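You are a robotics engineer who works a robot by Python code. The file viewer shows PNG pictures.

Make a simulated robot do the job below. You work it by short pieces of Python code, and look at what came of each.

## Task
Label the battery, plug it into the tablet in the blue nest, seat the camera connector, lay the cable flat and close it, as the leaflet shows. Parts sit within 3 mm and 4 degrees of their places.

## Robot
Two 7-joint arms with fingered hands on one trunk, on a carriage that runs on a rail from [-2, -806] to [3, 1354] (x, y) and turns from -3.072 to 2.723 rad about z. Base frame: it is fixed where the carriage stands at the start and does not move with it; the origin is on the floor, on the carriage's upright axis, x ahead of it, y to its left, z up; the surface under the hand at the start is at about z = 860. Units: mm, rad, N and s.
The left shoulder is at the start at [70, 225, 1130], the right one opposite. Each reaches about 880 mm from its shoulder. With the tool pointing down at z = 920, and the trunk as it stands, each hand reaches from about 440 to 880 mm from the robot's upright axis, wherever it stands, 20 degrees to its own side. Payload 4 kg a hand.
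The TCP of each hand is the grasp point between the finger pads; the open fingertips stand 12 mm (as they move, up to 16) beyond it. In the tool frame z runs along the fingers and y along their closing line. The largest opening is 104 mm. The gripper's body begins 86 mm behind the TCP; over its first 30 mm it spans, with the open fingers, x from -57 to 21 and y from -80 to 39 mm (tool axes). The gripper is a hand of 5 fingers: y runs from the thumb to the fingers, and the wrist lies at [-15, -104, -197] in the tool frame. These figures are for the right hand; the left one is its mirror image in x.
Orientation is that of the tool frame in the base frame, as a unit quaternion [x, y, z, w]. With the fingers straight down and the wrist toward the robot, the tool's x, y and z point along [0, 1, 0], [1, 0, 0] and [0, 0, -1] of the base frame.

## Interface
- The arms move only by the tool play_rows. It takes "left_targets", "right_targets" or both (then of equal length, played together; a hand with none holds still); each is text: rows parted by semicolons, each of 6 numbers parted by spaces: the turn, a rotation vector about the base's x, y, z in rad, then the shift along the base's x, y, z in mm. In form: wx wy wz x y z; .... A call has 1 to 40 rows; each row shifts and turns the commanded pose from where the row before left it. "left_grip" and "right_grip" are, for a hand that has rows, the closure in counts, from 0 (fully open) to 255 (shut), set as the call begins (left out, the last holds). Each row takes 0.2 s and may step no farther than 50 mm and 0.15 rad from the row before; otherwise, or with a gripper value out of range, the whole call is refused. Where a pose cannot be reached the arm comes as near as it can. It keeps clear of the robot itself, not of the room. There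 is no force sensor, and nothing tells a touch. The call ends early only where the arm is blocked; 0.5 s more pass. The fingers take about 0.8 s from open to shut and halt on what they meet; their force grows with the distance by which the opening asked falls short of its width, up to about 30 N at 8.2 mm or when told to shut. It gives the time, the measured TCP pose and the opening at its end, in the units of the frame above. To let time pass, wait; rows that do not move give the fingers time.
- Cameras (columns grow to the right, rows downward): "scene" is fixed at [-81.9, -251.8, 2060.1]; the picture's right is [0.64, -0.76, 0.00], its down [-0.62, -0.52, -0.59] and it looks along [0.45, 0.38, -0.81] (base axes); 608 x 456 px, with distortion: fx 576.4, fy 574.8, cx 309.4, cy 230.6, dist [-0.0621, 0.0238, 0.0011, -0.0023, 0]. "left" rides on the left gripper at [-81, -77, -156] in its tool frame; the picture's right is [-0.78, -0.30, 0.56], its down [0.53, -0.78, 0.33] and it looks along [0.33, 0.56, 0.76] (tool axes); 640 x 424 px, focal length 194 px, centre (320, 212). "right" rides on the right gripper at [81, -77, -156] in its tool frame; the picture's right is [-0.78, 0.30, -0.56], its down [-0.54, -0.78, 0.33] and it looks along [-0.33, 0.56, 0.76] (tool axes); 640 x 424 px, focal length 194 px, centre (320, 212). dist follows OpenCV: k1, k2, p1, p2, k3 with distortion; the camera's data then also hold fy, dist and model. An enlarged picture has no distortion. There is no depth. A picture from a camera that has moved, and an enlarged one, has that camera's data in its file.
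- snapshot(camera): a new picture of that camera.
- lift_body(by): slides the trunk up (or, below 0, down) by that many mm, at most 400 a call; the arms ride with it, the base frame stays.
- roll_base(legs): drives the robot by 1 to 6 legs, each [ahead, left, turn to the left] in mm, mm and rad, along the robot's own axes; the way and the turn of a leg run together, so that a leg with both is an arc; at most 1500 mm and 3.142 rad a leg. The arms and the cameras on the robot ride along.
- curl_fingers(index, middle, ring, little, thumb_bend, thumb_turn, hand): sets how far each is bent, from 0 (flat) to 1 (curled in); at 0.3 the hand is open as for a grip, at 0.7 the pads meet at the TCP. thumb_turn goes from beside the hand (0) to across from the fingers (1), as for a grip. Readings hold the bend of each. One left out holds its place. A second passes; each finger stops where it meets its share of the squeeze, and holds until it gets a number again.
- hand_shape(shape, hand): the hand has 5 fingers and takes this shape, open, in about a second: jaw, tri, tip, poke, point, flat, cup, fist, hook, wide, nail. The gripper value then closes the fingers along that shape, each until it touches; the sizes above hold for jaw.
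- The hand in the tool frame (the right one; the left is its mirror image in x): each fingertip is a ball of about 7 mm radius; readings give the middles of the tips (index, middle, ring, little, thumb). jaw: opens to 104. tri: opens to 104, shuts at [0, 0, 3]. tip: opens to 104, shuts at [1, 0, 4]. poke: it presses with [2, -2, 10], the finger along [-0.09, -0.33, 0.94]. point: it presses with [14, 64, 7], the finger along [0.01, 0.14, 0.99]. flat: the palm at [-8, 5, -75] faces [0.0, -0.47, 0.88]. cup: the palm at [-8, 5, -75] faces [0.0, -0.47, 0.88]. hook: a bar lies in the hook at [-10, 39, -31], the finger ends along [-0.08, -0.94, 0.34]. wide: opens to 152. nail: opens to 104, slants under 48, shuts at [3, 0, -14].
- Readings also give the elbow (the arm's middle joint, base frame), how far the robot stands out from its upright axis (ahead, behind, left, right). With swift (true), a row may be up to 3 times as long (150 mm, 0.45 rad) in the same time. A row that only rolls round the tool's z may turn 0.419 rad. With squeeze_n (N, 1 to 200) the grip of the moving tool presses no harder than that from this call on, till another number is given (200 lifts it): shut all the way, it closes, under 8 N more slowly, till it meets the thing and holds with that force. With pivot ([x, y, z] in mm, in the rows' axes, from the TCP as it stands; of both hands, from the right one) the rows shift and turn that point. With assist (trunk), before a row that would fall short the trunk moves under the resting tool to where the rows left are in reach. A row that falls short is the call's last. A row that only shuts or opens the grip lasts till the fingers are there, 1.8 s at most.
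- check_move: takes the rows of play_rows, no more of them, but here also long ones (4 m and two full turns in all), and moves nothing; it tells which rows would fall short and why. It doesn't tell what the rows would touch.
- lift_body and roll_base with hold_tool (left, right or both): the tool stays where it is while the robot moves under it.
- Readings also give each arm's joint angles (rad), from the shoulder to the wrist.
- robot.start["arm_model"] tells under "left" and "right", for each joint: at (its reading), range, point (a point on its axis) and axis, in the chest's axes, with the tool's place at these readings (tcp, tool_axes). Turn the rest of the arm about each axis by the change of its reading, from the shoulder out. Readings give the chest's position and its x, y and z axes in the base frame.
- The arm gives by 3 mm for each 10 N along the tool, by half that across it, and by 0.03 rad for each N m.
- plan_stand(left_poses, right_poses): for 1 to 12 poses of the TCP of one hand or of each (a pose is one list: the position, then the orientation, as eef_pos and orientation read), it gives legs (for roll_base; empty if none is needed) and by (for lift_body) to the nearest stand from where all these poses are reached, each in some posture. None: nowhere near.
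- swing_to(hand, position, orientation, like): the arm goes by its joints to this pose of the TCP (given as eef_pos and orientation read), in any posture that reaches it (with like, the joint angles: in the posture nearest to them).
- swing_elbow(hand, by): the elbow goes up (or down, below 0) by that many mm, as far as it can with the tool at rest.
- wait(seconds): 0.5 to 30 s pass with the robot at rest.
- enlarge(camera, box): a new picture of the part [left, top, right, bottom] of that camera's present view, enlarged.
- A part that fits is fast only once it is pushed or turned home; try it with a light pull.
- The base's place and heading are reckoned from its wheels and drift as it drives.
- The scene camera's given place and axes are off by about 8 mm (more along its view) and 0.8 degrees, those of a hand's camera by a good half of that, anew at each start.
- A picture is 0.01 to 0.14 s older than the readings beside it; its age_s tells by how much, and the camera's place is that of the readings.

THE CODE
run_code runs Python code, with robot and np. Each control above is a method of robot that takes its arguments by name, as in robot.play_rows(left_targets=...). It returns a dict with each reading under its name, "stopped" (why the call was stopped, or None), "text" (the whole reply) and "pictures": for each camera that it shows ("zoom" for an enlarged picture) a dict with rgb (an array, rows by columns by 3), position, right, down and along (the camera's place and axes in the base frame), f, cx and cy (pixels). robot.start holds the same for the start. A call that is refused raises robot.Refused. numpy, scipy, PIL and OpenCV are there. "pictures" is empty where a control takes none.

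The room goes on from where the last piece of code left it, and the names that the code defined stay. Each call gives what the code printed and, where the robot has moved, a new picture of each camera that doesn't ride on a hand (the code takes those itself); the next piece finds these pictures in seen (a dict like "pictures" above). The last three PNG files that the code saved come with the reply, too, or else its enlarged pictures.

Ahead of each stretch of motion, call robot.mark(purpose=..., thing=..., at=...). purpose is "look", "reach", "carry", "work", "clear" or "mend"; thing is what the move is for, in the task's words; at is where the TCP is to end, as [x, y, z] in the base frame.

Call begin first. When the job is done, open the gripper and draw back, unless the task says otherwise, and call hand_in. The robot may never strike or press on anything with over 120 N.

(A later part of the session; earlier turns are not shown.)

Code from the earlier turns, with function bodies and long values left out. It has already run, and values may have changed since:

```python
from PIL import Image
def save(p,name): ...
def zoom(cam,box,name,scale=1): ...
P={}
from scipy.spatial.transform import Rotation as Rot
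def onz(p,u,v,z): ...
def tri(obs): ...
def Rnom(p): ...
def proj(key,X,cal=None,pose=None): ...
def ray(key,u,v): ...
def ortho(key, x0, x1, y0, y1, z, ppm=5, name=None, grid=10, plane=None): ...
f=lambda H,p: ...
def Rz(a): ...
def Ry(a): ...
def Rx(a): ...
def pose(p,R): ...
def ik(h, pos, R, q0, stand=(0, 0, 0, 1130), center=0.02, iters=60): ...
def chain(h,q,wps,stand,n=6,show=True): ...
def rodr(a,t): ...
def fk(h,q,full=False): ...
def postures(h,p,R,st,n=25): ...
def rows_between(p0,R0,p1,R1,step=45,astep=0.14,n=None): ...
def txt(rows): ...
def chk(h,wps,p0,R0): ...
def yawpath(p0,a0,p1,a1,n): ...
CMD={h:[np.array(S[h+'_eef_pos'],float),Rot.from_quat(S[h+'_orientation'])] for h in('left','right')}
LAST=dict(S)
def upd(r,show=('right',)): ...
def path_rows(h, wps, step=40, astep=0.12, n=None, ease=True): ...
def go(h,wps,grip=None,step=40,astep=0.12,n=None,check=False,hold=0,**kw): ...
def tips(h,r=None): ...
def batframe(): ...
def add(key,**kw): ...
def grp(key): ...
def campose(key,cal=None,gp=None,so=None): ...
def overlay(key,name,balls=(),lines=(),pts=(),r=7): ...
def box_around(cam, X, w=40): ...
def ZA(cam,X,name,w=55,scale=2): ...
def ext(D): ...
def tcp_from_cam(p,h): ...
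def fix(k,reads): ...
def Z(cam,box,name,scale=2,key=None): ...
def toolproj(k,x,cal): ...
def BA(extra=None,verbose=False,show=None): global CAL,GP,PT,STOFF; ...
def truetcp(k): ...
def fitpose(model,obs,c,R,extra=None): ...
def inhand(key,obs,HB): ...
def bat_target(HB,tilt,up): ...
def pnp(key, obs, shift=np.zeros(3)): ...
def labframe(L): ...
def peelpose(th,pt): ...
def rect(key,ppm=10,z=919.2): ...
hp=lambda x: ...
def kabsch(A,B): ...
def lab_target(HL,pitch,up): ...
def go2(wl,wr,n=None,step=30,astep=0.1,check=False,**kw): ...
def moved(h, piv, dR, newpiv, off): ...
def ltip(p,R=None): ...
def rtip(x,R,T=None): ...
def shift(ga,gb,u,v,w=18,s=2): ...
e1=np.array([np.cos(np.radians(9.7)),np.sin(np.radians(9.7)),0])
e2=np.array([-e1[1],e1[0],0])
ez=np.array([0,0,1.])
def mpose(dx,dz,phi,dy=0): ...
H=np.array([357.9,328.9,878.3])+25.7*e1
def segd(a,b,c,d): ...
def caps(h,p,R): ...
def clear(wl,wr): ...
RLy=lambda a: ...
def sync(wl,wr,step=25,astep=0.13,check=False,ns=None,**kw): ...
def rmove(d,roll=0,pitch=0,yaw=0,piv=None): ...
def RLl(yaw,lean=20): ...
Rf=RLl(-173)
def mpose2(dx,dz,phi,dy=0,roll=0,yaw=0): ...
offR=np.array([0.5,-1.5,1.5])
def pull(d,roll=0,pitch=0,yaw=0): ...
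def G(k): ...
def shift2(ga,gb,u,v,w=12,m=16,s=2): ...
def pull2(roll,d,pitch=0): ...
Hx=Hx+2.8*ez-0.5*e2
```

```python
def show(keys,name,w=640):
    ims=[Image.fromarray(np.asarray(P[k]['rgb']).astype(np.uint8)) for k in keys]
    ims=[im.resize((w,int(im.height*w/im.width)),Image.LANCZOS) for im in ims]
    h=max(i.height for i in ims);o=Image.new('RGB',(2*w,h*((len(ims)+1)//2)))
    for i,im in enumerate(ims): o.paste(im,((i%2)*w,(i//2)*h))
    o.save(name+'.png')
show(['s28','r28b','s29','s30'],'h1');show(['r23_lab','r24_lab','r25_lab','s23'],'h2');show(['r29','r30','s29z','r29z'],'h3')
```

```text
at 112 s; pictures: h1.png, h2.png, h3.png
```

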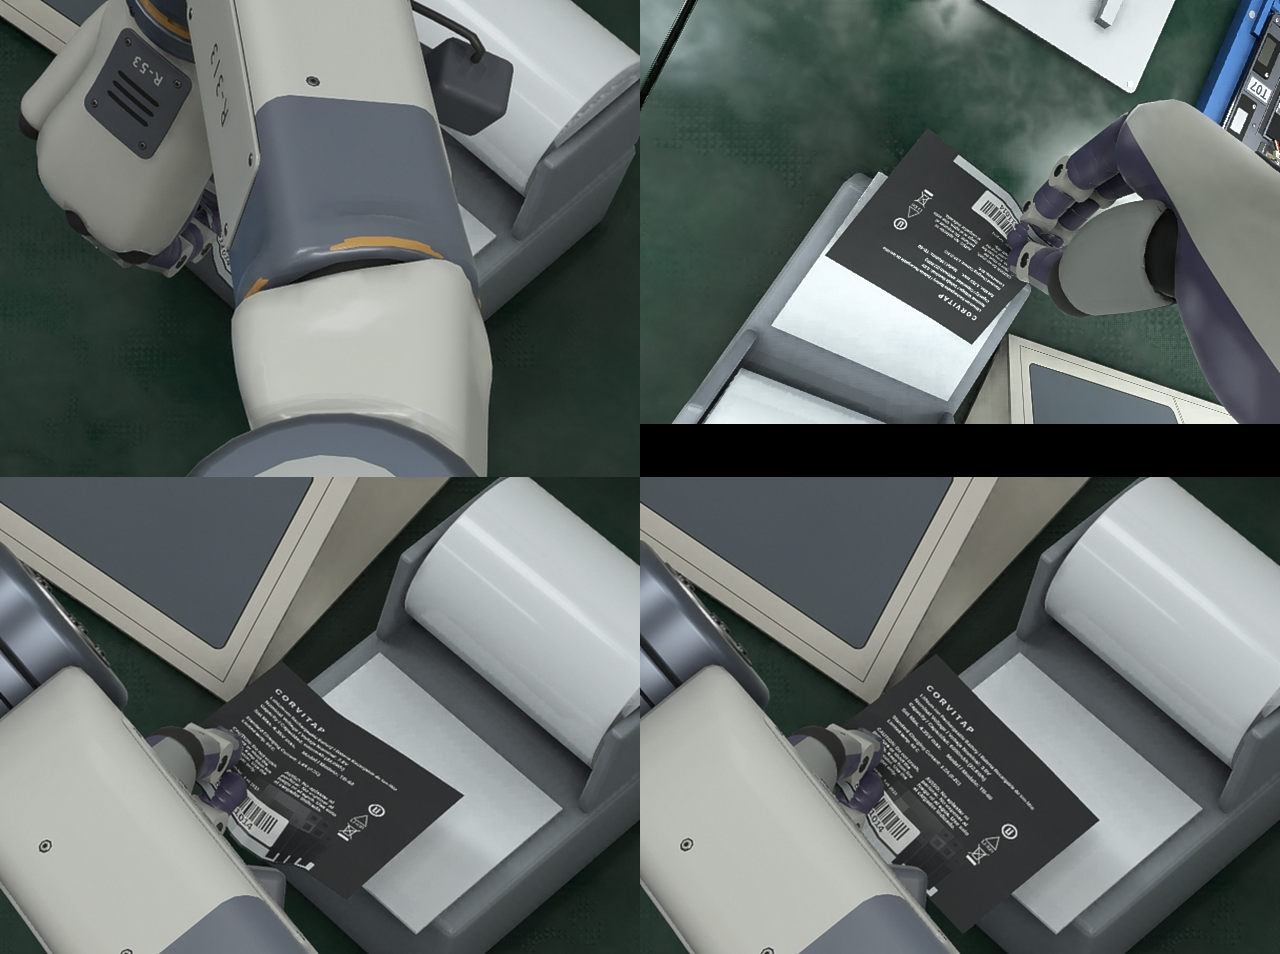

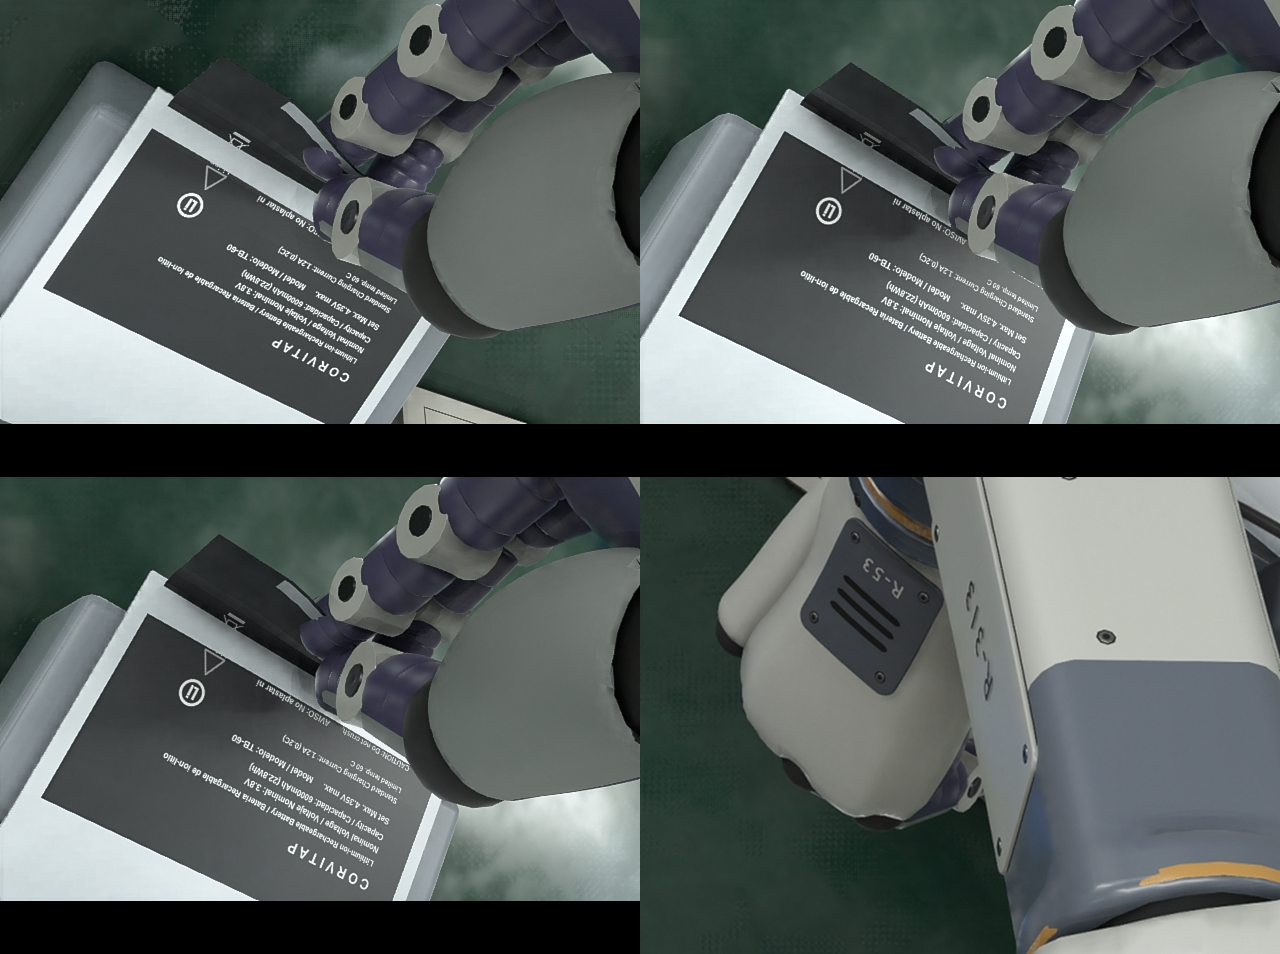

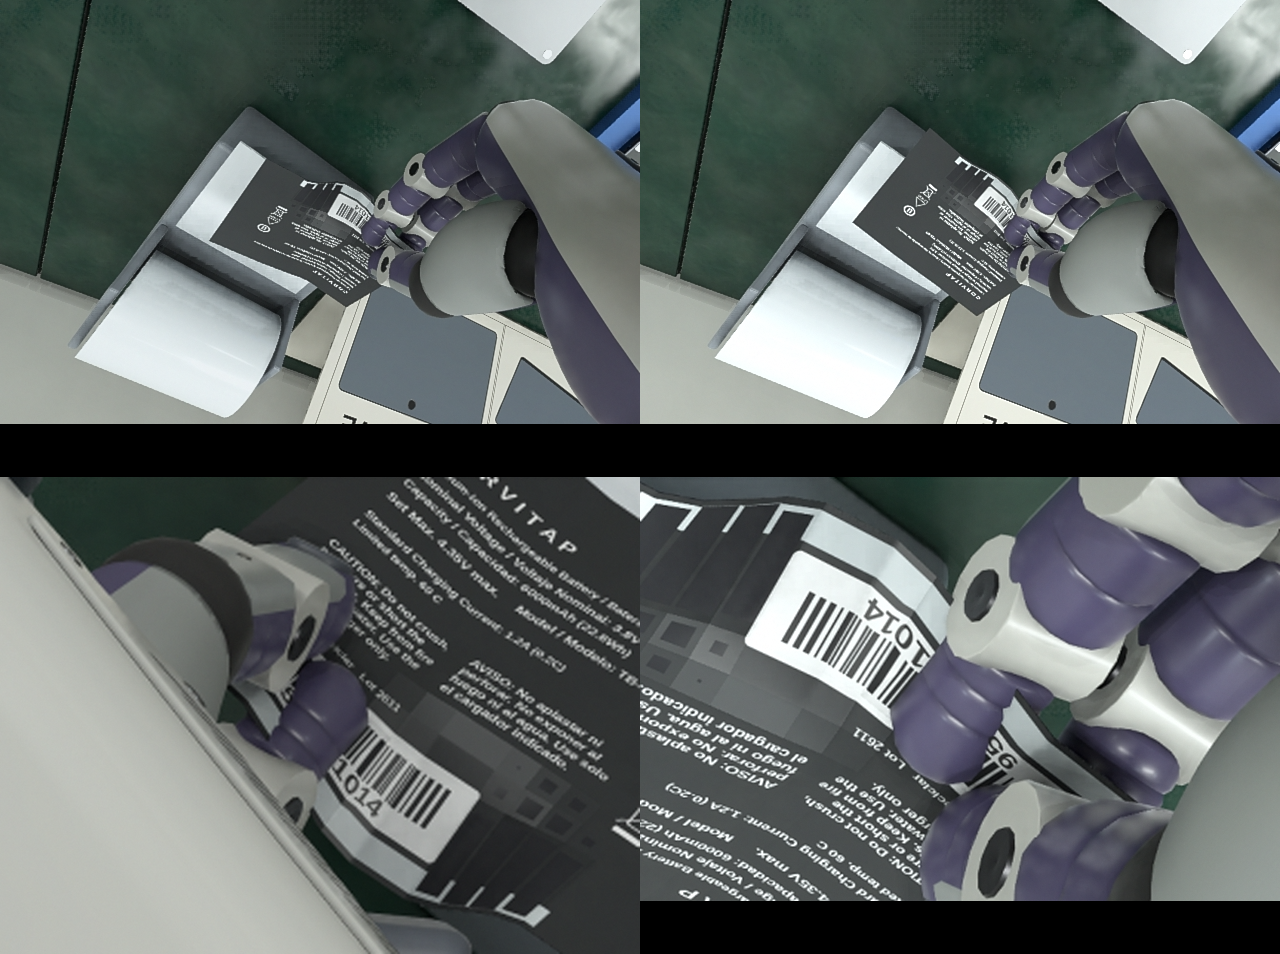

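```python
robot.mark(purpose='mend',thing='label',at=[384,314,911])
w=pull2(4,3.8*ez-1.5*e2-0.5*e1);Hx=Hx+3.8*ez-0.5*e1
print(clear(CMD['left'],w))
r=sync([ltip([381,236,872.5],Rf)],[w],ns=[4])
ZA('left',[385,290,885],'l49',70);ZA('scene',[395,280,885],'s49',45)
```

```text
[(22, 'palmA', 'th2'), (26, 'palmA', 'palmA'), (28, 'idx2', 'palmA')]
left t 112.9 pos [381.4 234.  888.9] err [-0.93 -1.71 12.79] rerr deg [ 0.12  0.65 -0.03] gap 0.0 
  q [ 1.33  0.21 -1.49  1.36  2.31 -1.82 -1.77] bend [0.72, 0.93, 0.95, 0.96, 1.0, 1.0] 
  tips [[-3.6, -1.5, 2.0], [8.8, -3.7, -47.2], [25.7, -7.6, -54.6], [36.5, -8.2, -60.8], [-5.0, -3.2, -41.1]]
right t 112.9 pos [384.5 313.2 908.9] err [ 0.58 -1.83 -2.42] rerr deg [ 0.32 -0.    0.22] gap 0.0 
  q [ 1.46  0.18 -1.45  1.77 -1.32  1.57  1.28] bend [0.67, 0.71, 1.0, 1.0, 0.72, 1.0] 
  tips [[6.9, 8.7, 5.8], [-5.9, 6.2, 1.3], [-24.9, -3.8, -65.6], [-36.7, -5.8, -70.4], [5.5, -2.1, 0.9]]
at 113 s; pictures: scene, l49.png, s49.png
```

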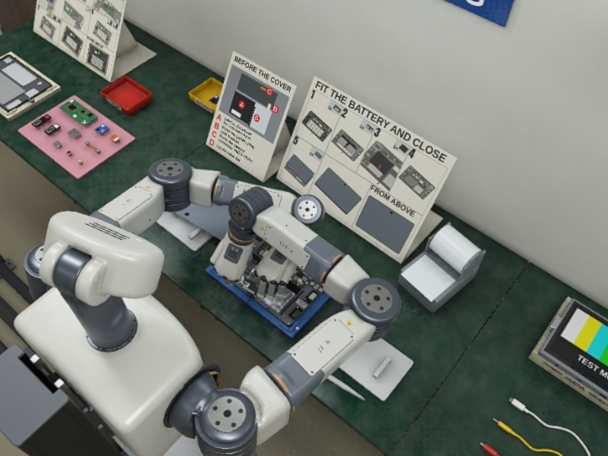

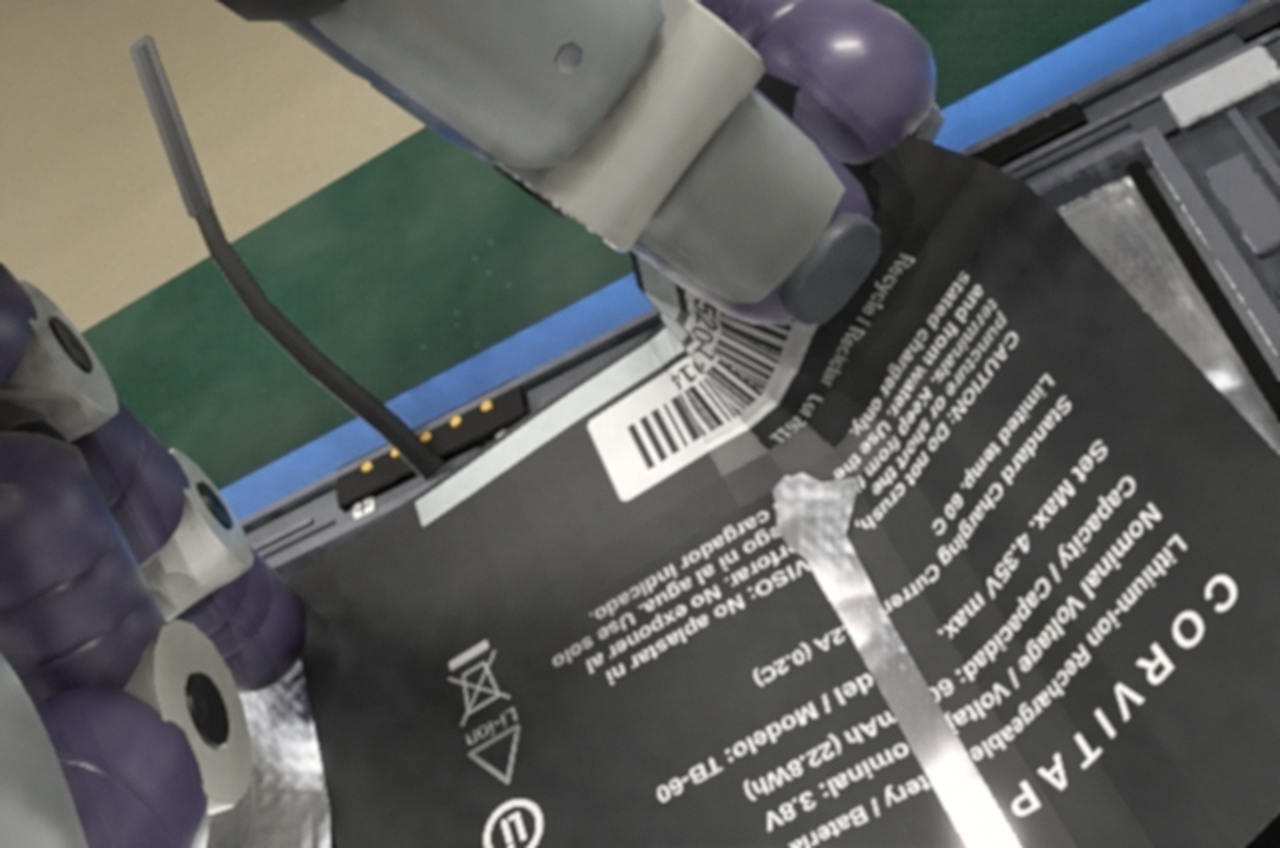

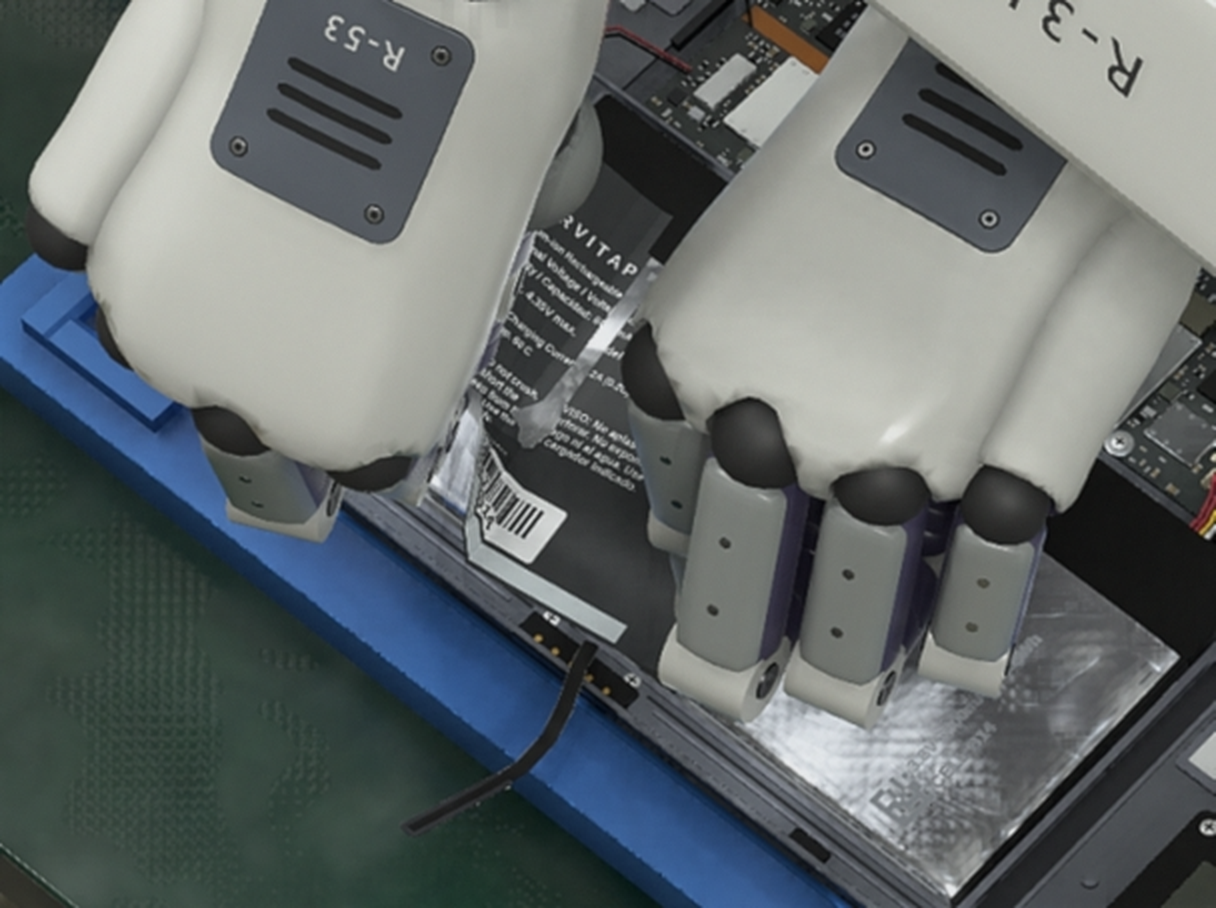

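```python
robot.mark(purpose='mend',thing='label',at=[385,308,914])
w=pull2(1,3.2*ez-5.5*e2);Hx=Hx+3.2*ez
print(clear(CMD['left'],w))
r=go('right',[w],n=4)
print(LAST['left_eef_pos'],LAST['left_fingertips'][0])
ZA('left',[385,290,885],'l50',70);ZA('scene',[395,280,885],'s50',45)
```

```text
[(17, 'palmA', 'th2'), (23, 'palmA', 'palmA'), (24, 'idx2', 'idx2')]
right t 114.4 pos [383.5 309.2 917.1] err [-1.43  0.07  2.41] rerr deg [-0.08 -0.19  0.22] gap 0.0 
  q [ 1.46  0.21 -1.44  1.79 -1.3   1.57  1.27] bend [0.69, 0.72, 1.0, 1.0, 0.72, 0.99] 
  tips [[5.9, 7.7, 3.7], [-7.2, 2.5, 0.7], [-24.9, -3.8, -65.6], [-36.7, -5.8, -70.4], [7.4, -2.2, 0.8]]
[380.7, 235.2, 886.9] [-3.1, -6.0, 0.3]
at 114 s; pictures: scene, l50.png, s50.png
```

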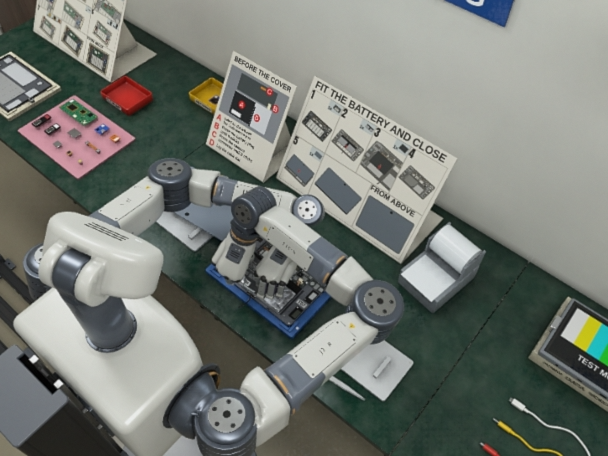

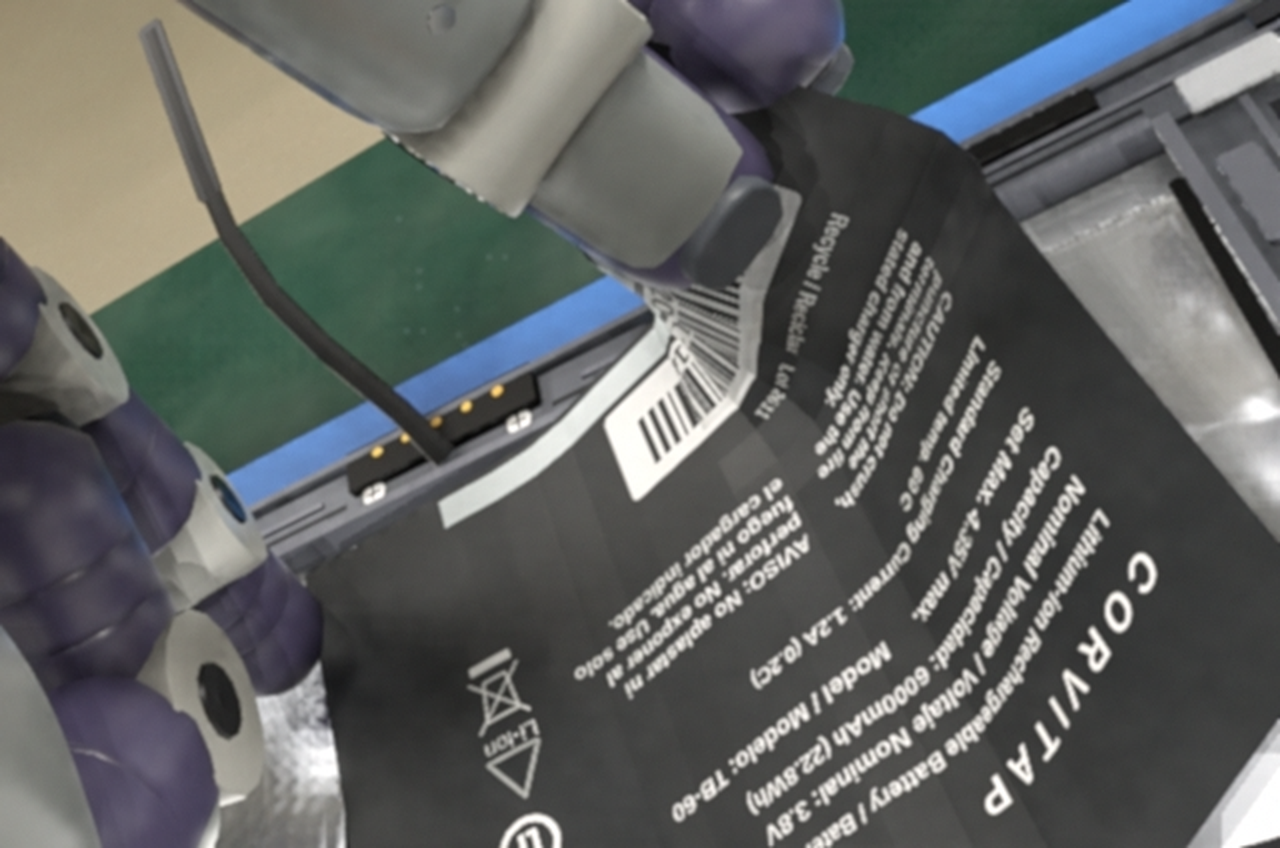

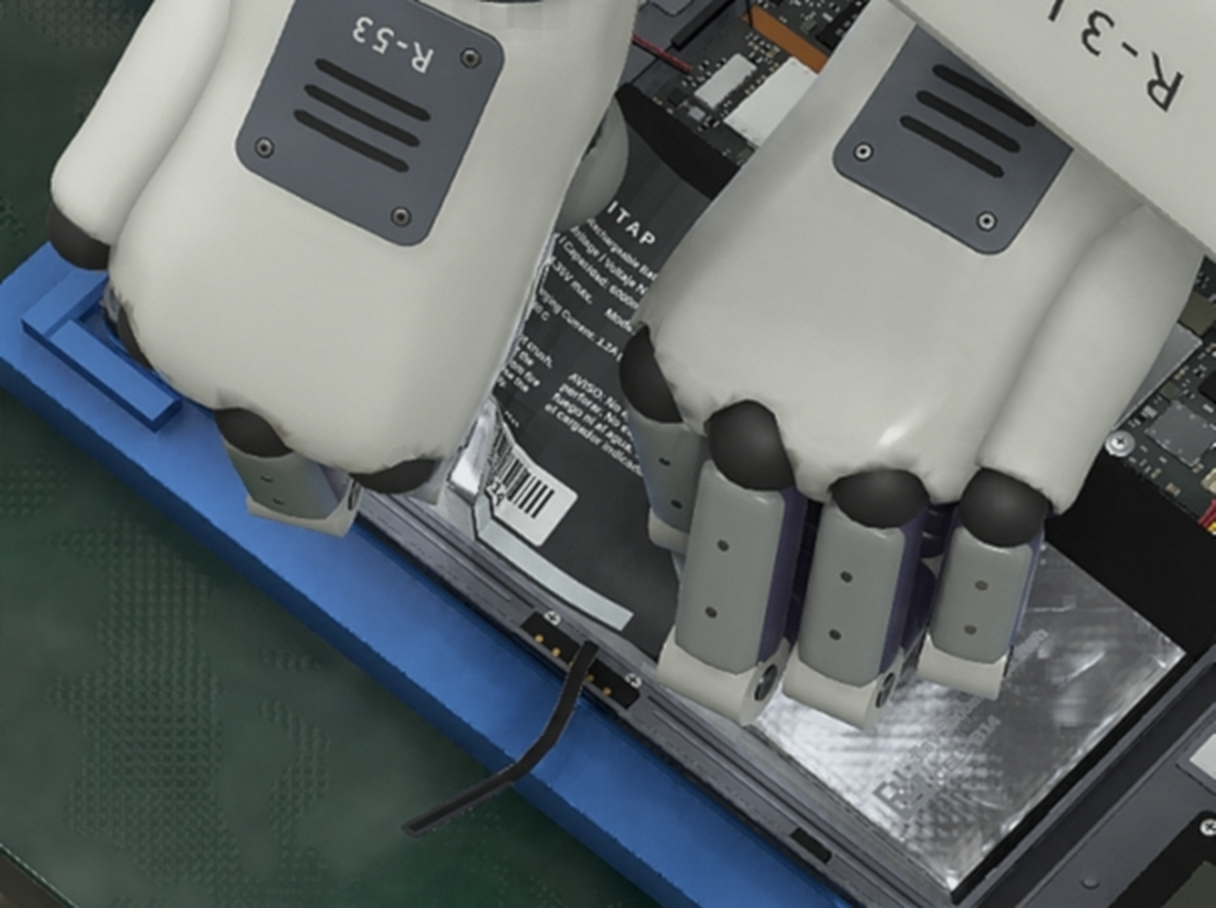

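```python
robot.mark(purpose='mend',thing='label',at=[386,324,924])
T=tips('right');pin=(T[0]+T[4])/2;print(pin,T[[0,1,4]])
offR=np.array([0.3,-1.5,1.5])
def RR(roll=0,pitch=0,yaw=0): return Rz(yaw)*Rot.from_rotvec(np.radians(pitch)*e2)*Rot.from_rotvec(np.radians(roll)*e1)
w1=moved('right',pin,RR(-12,-10,-4),pin+[0,9,5],offR)
w2=moved('right',pin,RR(-27,-25,-9.7),np.array([387,319.5,921]),offR)
wl=ltip([381,235,880.5],Rf)
print(clear(wl,w1),clear(wl,w2))
r=sync([wl,None],[w1,w2],astep=0.1,check=True)
if 'every row' in r['text']:
    r=sync([wl,None],[w1,w2],astep=0.1)
    ZA('right',[412,292,895],'r51',70);ZA('left',[400,292,895],'l51',75);ZA('scene',[405,290,890],'s51',45)
```

```text
[383.47 303.12 912.64] [[379.1  303.28 909.79]
 [379.36 315.64 917.2 ]
 [387.83 302.97 915.48]]
[(38, 'palmA', 'th2'), (42, 'idx2', 'idx2'), (43, 'idx2', 'idx')] [(57, 'idx2', 'idx'), (57, 'palmA', 'th2'), (59, 'idx', 'idx')]
8 every row is in reach
left fingertips at the last pose, as now bent (base frame): [[387.0, 238.0, 881.0], [403.0, 228.0, 927.0], [411.0, 213.0, 933.0], [416.0, 201.0, 938.0], [399.0, 243.0, 921.0]]
right fingertips at the last pose, as now bent (base frame): [[385.0, 317.0, 917.0], [386.0, 331.0, 919.0], [346.0, 363.0, 966.0], [345.0, 375.0, 967.0], [390.0, 318.0, 926.0]]
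left t 116.6 pos [379.3 233.6 888.5] err [-3.03 -1.11  4.39] rerr deg [0.08 0.24 0.06] gap 0.0 
  q [ 1.33  0.22 -1.49  1.36  2.31 -1.82 -1.76] bend [0.74, 0.93, 0.95, 0.96, 1.0, 1.0] 
  tips [[-5.0, -7.6, 0.3], [8.8, -3.7, -47.2], [25.7, -7.6, -54.6], [36.5, -8.2, -60.8], [-6.0, -2.5, -40.7]]
right t 116.6 pos [387.6 324.2 923.8] err [-0.82 -2.11  2.08] rerr deg [-0.05 -0.05 -0.06] gap 0.0 
  q [ 1.69 -0.14 -1.66  1.72 -1.5   1.74  1.84] bend [0.66, 0.72, 1.0, 1.0, 0.73, 1.0] 
  tips [[4.9, 9.5, 4.5], [-11.4, 1.2, -0.1], [-24.9, -3.8, -65.6], [-36.7, -5.8, -70.4], [3.3, 2.1, -1.6]]
at 117 s; pictures: scene, r51.png, l51.png, s51.png
```

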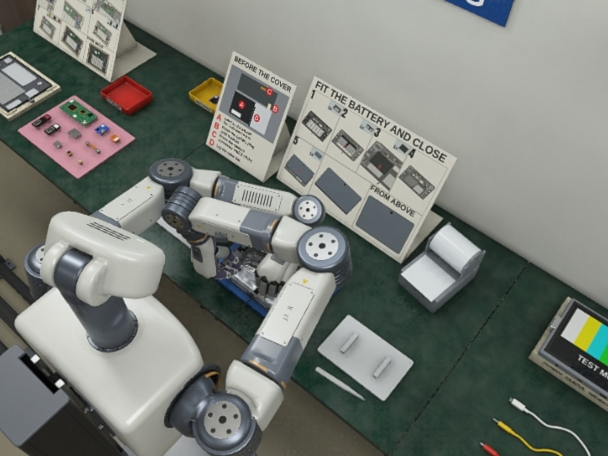

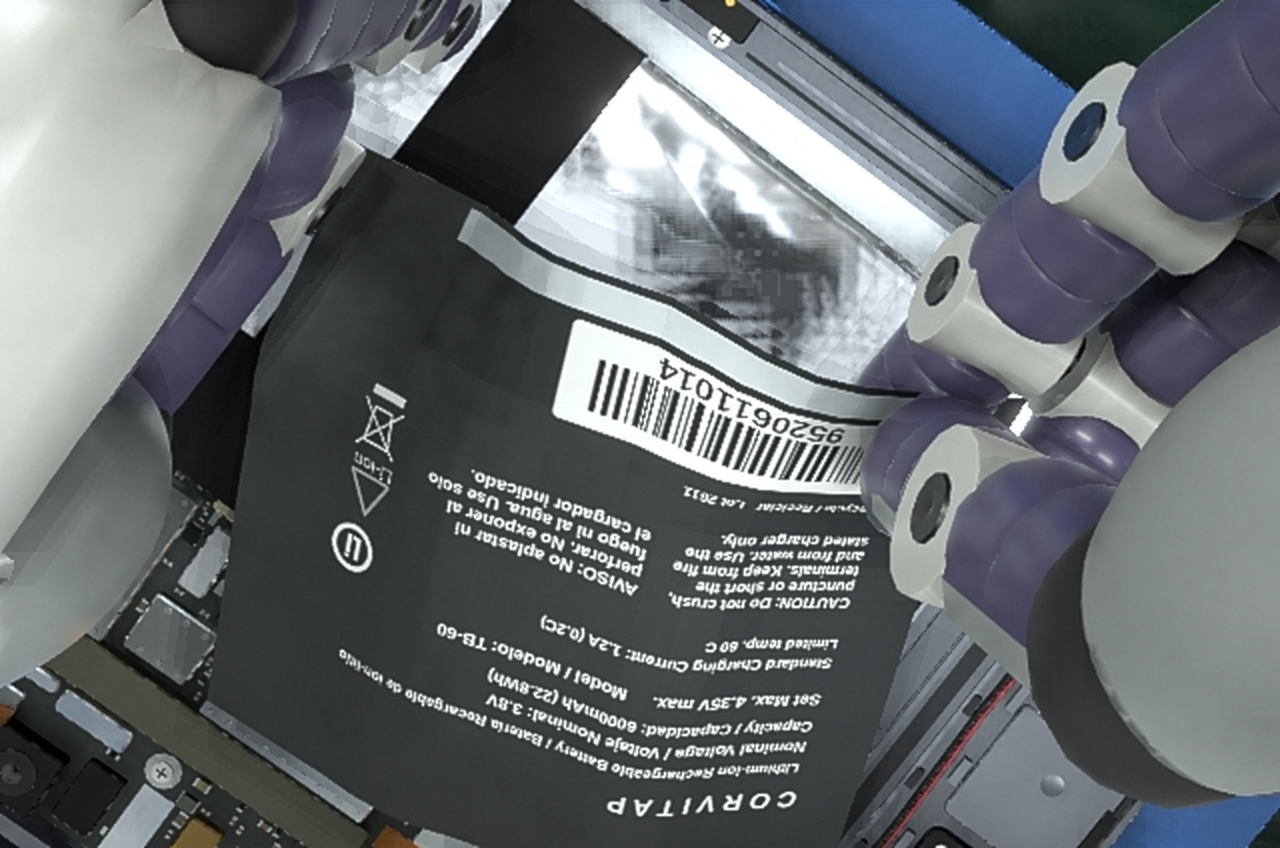

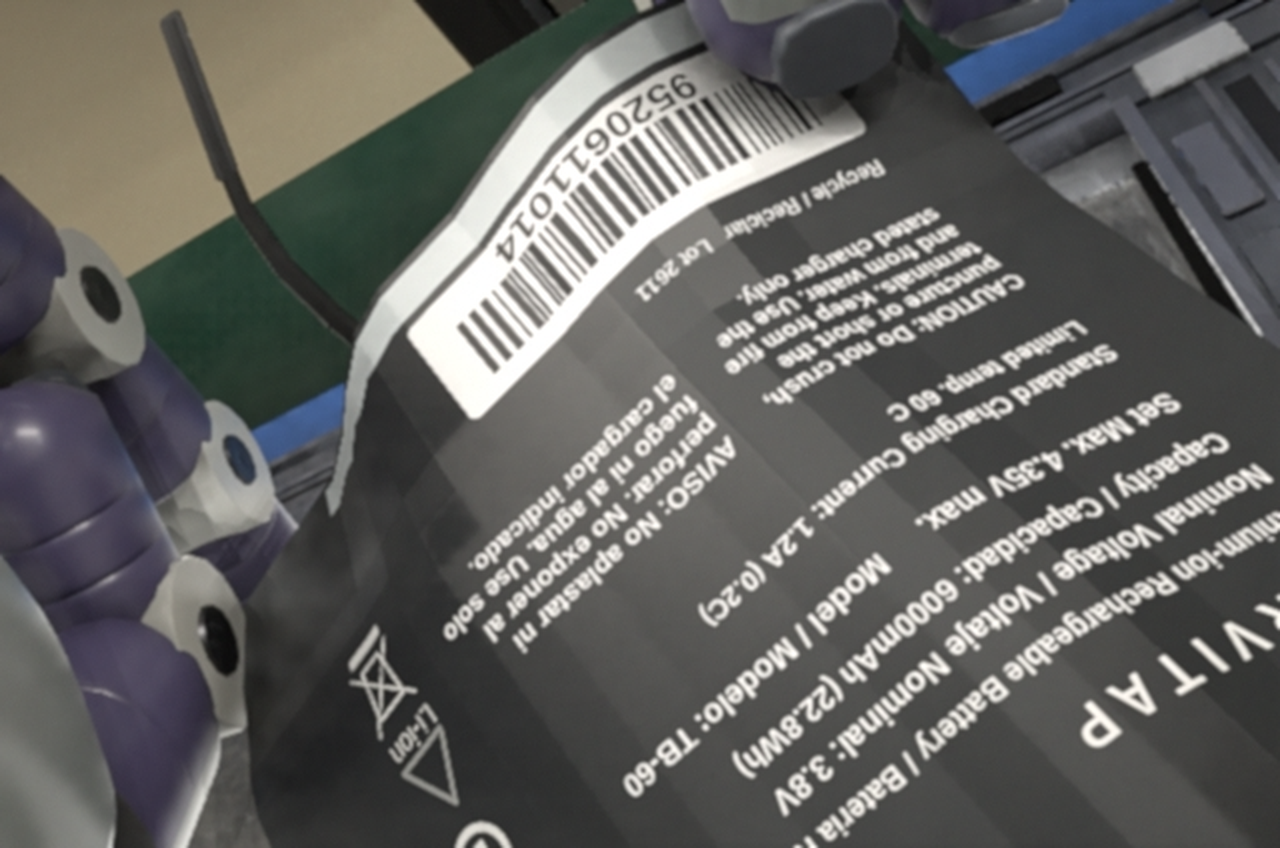

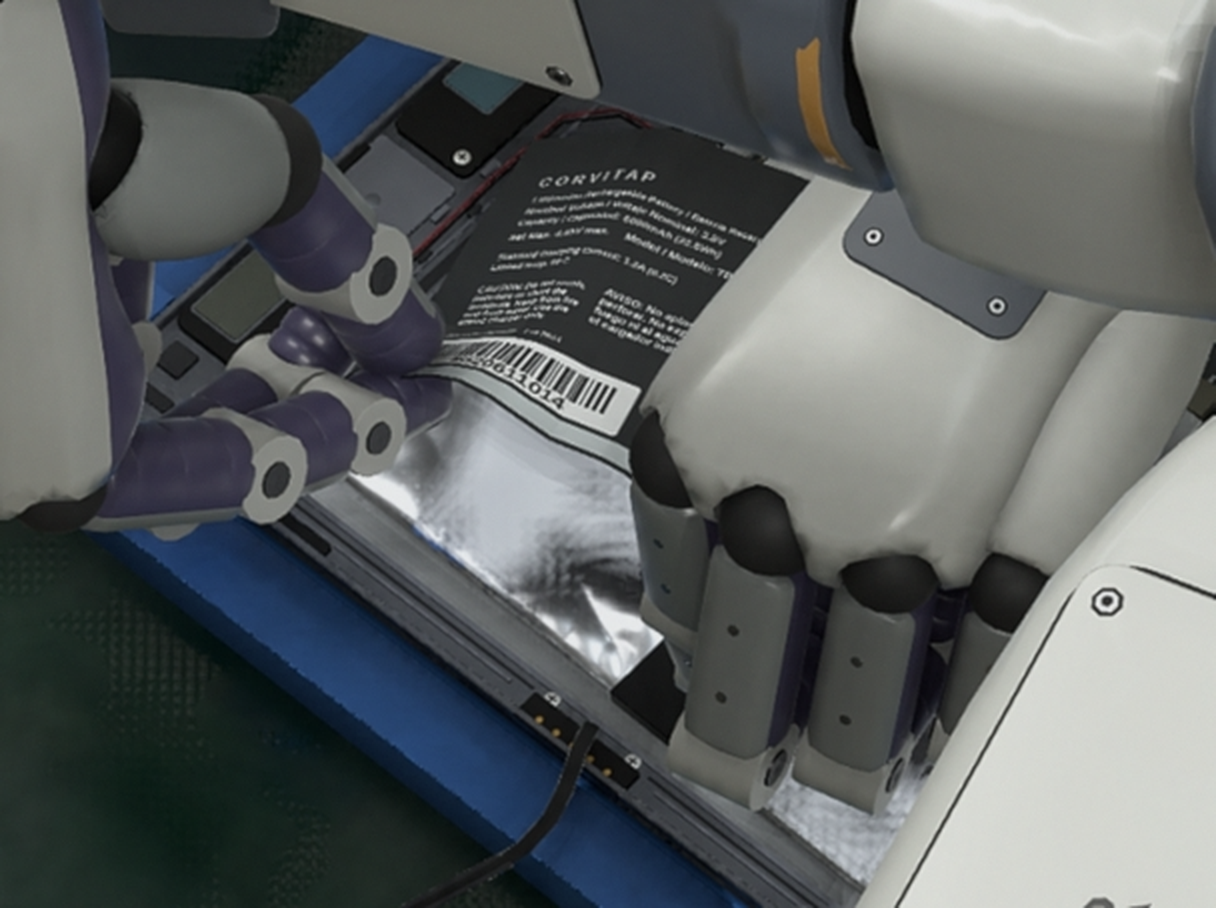

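```python
print('tape corner near-left',*tri([('r51',646,56),('s51',611,691)]))
print('screws',*tri([('r51',719,37),('s51',553,698)]))
print('bat NL',onz('l51',1138,165,877.9),onz('l51',1138,165,880))
ZA('scene',[420,190,880],'s51b',35);ZA('right',[380,270,878],'r51b',30);ZA('left',[378,330,880],'l51b',20)
```

```text
tape corner near-left [376.14 263.78 878.66] [0.19 0.19]
screws [368.3  269.99 879.71] [0.12 0.12]
bat NL [378.99 338.11 877.9 ] [380.94 338.01 880.  ]
at 117 s; pictures: s51b.png, r51b.png, l51b.png
```

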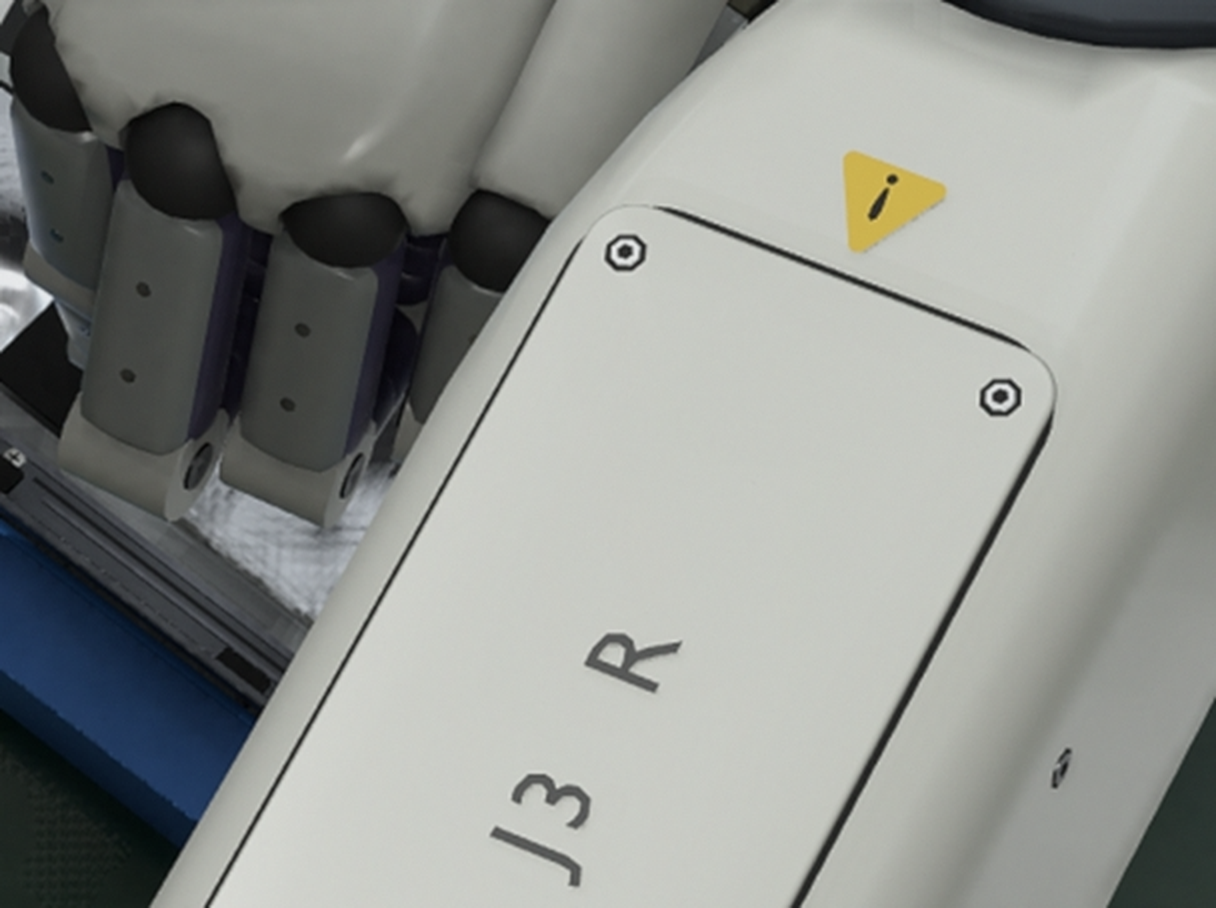

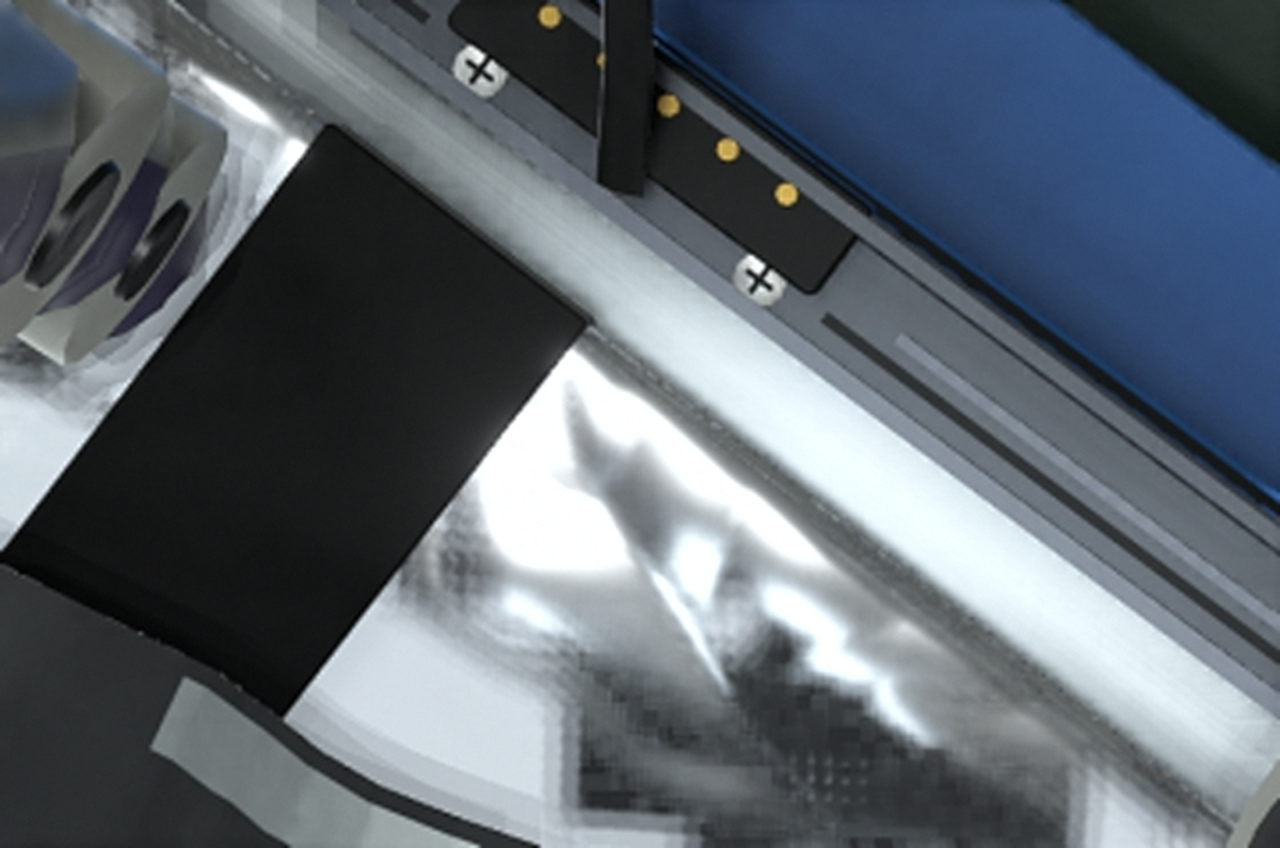

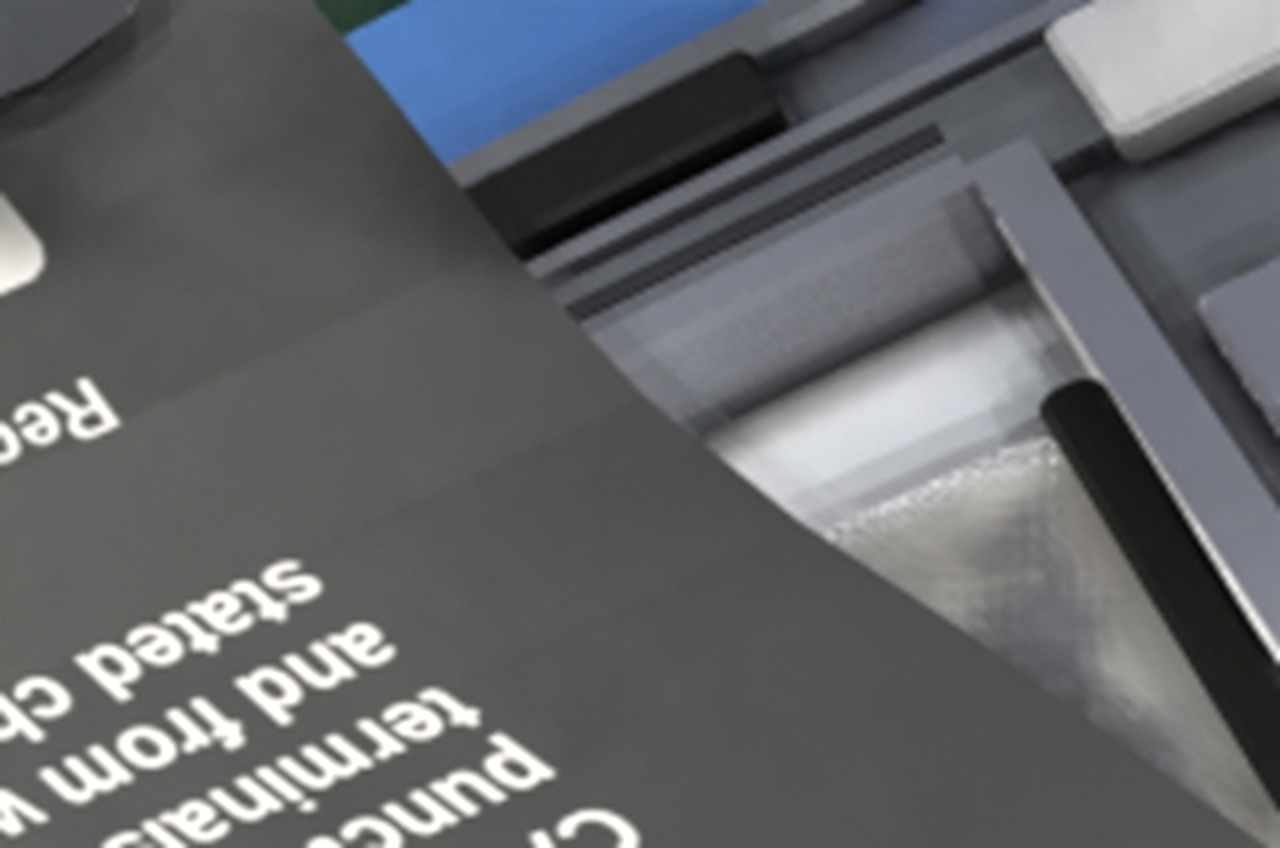

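```python
# label coordinates of printed marks, from the flat label in o37 (8 px/mm)
def o2w(u,v): return np.array([470-v/8,350-u/8])
FLw,FRw=o2w(77,272),o2w(771,161);ey=(FLw-FRw)/np.linalg.norm(FLw-FRw);ex=np.array([ey[1],-ey[0]]);cw=(FLw+FRw)/2-38.5*ex
print(np.linalg.norm(FLw-FRw),cw)
LF={n:np.array([(o2w(*p)-cw)@ex,(o2w(*p)-cw)@ey,0]) for n,p in dict(Li=(671,444),C=(165,366),P=(339,337),Lith=(173,405),Set=(189,488),Lim=(197,553),CAU=(206,599),AV=(413,565),Mod=(381,458),TB=(555,429),Rec=(231,708),bcLF=(225,733),bcRF=(542,684),bcRN=(556,777),bcLN=(238,827),stR=(729,791),stL=(208,873),litio=(642,331),N9=(322,800),FL=(77,272),FR=(771,161)).items()}
LF['NR']=np.array([-38.5,-44,0]);LF['NL']=np.array([-38.5,44,0])
print({k:v[:2].round(1) for k,v in LF.items()})
O=dict(C=[('r51',785,799),('s51',546,183)],P=[('r51',615,806),('l51',1100,732),('s51',650,177)],bcRF=[('r51',553,415),('l51',475,418)],bcRN=[('r51',576,320),('l51',408,335),('s51',640,388)],
 Rec=[('l51',880,168),('s51',447,338)],AV=[('r51',630,588),('l51',730,450),('s51',608,292)],Lim=[('r51',835,643),('l51',1080,328),('s51',492,268)],Set=[('r51',815,700),('l51',1172,403),('s51',512,243)],TB=[('r51',442,630),('l51',632,785)],Mod=[('r51',620,694),('l51',878,567),('s51',630,238)],N9=[('r51',836,434),('l51',685,87)],stR=[('r51',472,209),('l51',327,497)])
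XX={}
for n,o in O.items():
    x,e=tri(o);XX[n]=x;print(n,x.round(1),e.round(1))
def fitR(names):
    A=np.array([LF[n] for n in names]);B=np.array([XX[n] for n in names]);R_,_=Rot.align_vectors(B-B.mean(0),A-A.mean(0));t=B.mean(0)-R_.apply(A.mean(0))
    print(names,'yaw,pitch,roll',R_.as_euler('ZYX',degrees=True).round(1),'centre',t.round(1),'res',np.linalg.norm(R_.apply(A)+t-B,axis=1).round(1));return R_,t
fitR(['C','P','Lim','Set','Rec','N9']);fitR(['AV','TB','Mod','bcRF','bcRN'])
print(tips('right')[[0,1,4]],tips('left')[0])
```

```text
87.85259316036152 [404.92 290.92]
{'Li': array([  5.5, -26. ]), 'C': array([25.2, 34.9]), 'P': array([25.3, 12.9]), 'Lith': array([20.2, 34.7]), 'Set': array([ 9.6, 34.4]), 'Lim': array([ 1.4, 34.7]), 'CAU': array([-4.4, 34.5]), 'AV': array([-4.3,  8.2]), 'Mod': array([ 9.5, 10.1]), 'TB': array([  9.7, -12. ]), 'Rec': array([-18.4,  33.5]), 'bcLF': array([-21.3,  34.8]), 'bcRF': array([-21.5,  -5.3]), 'bcRN': array([-33.3,  -5.2]), 'bcLN': array([-33.2,  35. ]), 'stR': array([-38.4, -26.3]), 'stL': array([-38.3,  39.6]), 'litio': array([ 20.1, -24.6]), 'N9': array([-31.5,  24.1]), 'FL': array([38.5, 43.9]), 'FR': array([ 38.5, -43.9]), 'NR': array([-38.5, -44. ]), 'NL': array([-38.5,  44. ])}
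C [436.3 333.3 901.2] [0. 0.]
P [446.2 317.4 907.3] [1.  1.3 0.3]
bcRF [408.5 284.3 916. ] [1.1 1.1]
bcRN [401.4 281.1 921.7] [4.6 2.  4.8]
Rec [397.5 320.5 909.8] [0.6 0.6]
AV [420.7 303.  913.9] [1.2 1.2 0.2]
Lim [415.5 326.9 904.1] [1.  1.2 0.3]
Set [423.  329.4 902. ] [1.  1.5 0.6]
TB [439.8 288.5 908.8] [1.1 1.1]
Mod [432.7 309.4 911.2] [1.  1.3 0.3]
N9 [390.2 310.2 920.9] [1.1 1.1]
stR [398.2 262.1 904.8] [0.9 0.9]
['C', 'P', 'Lim', 'Set', 'Rec', 'N9'] yaw,pitch,roll [ 17.4  16.7 -29.7] centre [427.8 299.6 921.9] res [3.3 1.4 1.  0.9 1.6 1.7]
['AV', 'TB', 'Mod', 'bcRF', 'bcRN'] yaw,pitch,roll [20.7 15.8  6. ] centre [427.5 296.8 912.2] res [0.5 0.6 0.6 2.1 2.4]
[[383.73 316.85 915.7 ]
 [386.62 334.98 920.03]
 [384.98 320.94 924.43]] [385.66 239.43 885.6 ]
at 117 s; pictures: none, as the robot has not moved
```

```python
robot.mark(purpose='mend',thing='battery',at=[376,235,886])
T=tips('right');pin=(T[0]+T[4])/2
w=moved('right',pin,Rz(-13)*Rot.from_rotvec(np.radians(14)*np.array([np.cos(0.3),np.sin(0.3),0])),np.array([381,330,921]),offR)
wl=ltip([374,235,882.3],Rf)
print(clear(wl,w))
r=sync([wl],[w],ns=[4])
print(tips('left')[0],tips('right')[[0,4]])
ZA('right',[412,292,895],'r52',75);ZA('left',[400,292,895],'l52',85);ZA('scene',[405,280,890],'s52',50)
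```

```text
[(51, 'cam', 'th2'), (51, 'palmA', 'th2'), (59, 'idx2', 'th2')]
left t 117.9 pos [374.9 234.8 887.6] err [-0.43  0.09  1.69] rerr deg [0.12 0.08 0.22] gap 0.0 
  q [ 1.33  0.23 -1.49  1.4   2.31 -1.81 -1.75] bend [0.74, 0.93, 0.95, 0.96, 1.0, 1.0] 
  tips [[-3.9, -6.9, 0.8], [8.8, -3.7, -47.2], [25.7, -7.6, -54.6], [36.5, -8.2, -60.8], [-6.0, -2.5, -40.7]]
right t 117.9 pos [387.8 334.2 924.6] err [ 1.46 -1.19  0.99] rerr deg [0.21 0.07 0.27] gap 0.0 
  q [ 1.64 -0.04 -1.58  1.78 -1.52  1.59  2.02] bend [0.66, 0.72, 1.0, 1.0, 0.73, 1.0] 
  tips [[4.9, 9.5, 4.5], [-10.5, 2.4, 0.4], [-24.9, -3.8, -65.6], [-36.7, -5.8, -70.4], [3.3, 2.1, -1.6]]
[380.57 239.46 884.49] [[382.23 330.05 915.31]
 [384.54 331.51 924.64]]
at 118 s; pictures: scene, r52.png, l52.png, s52.png
```

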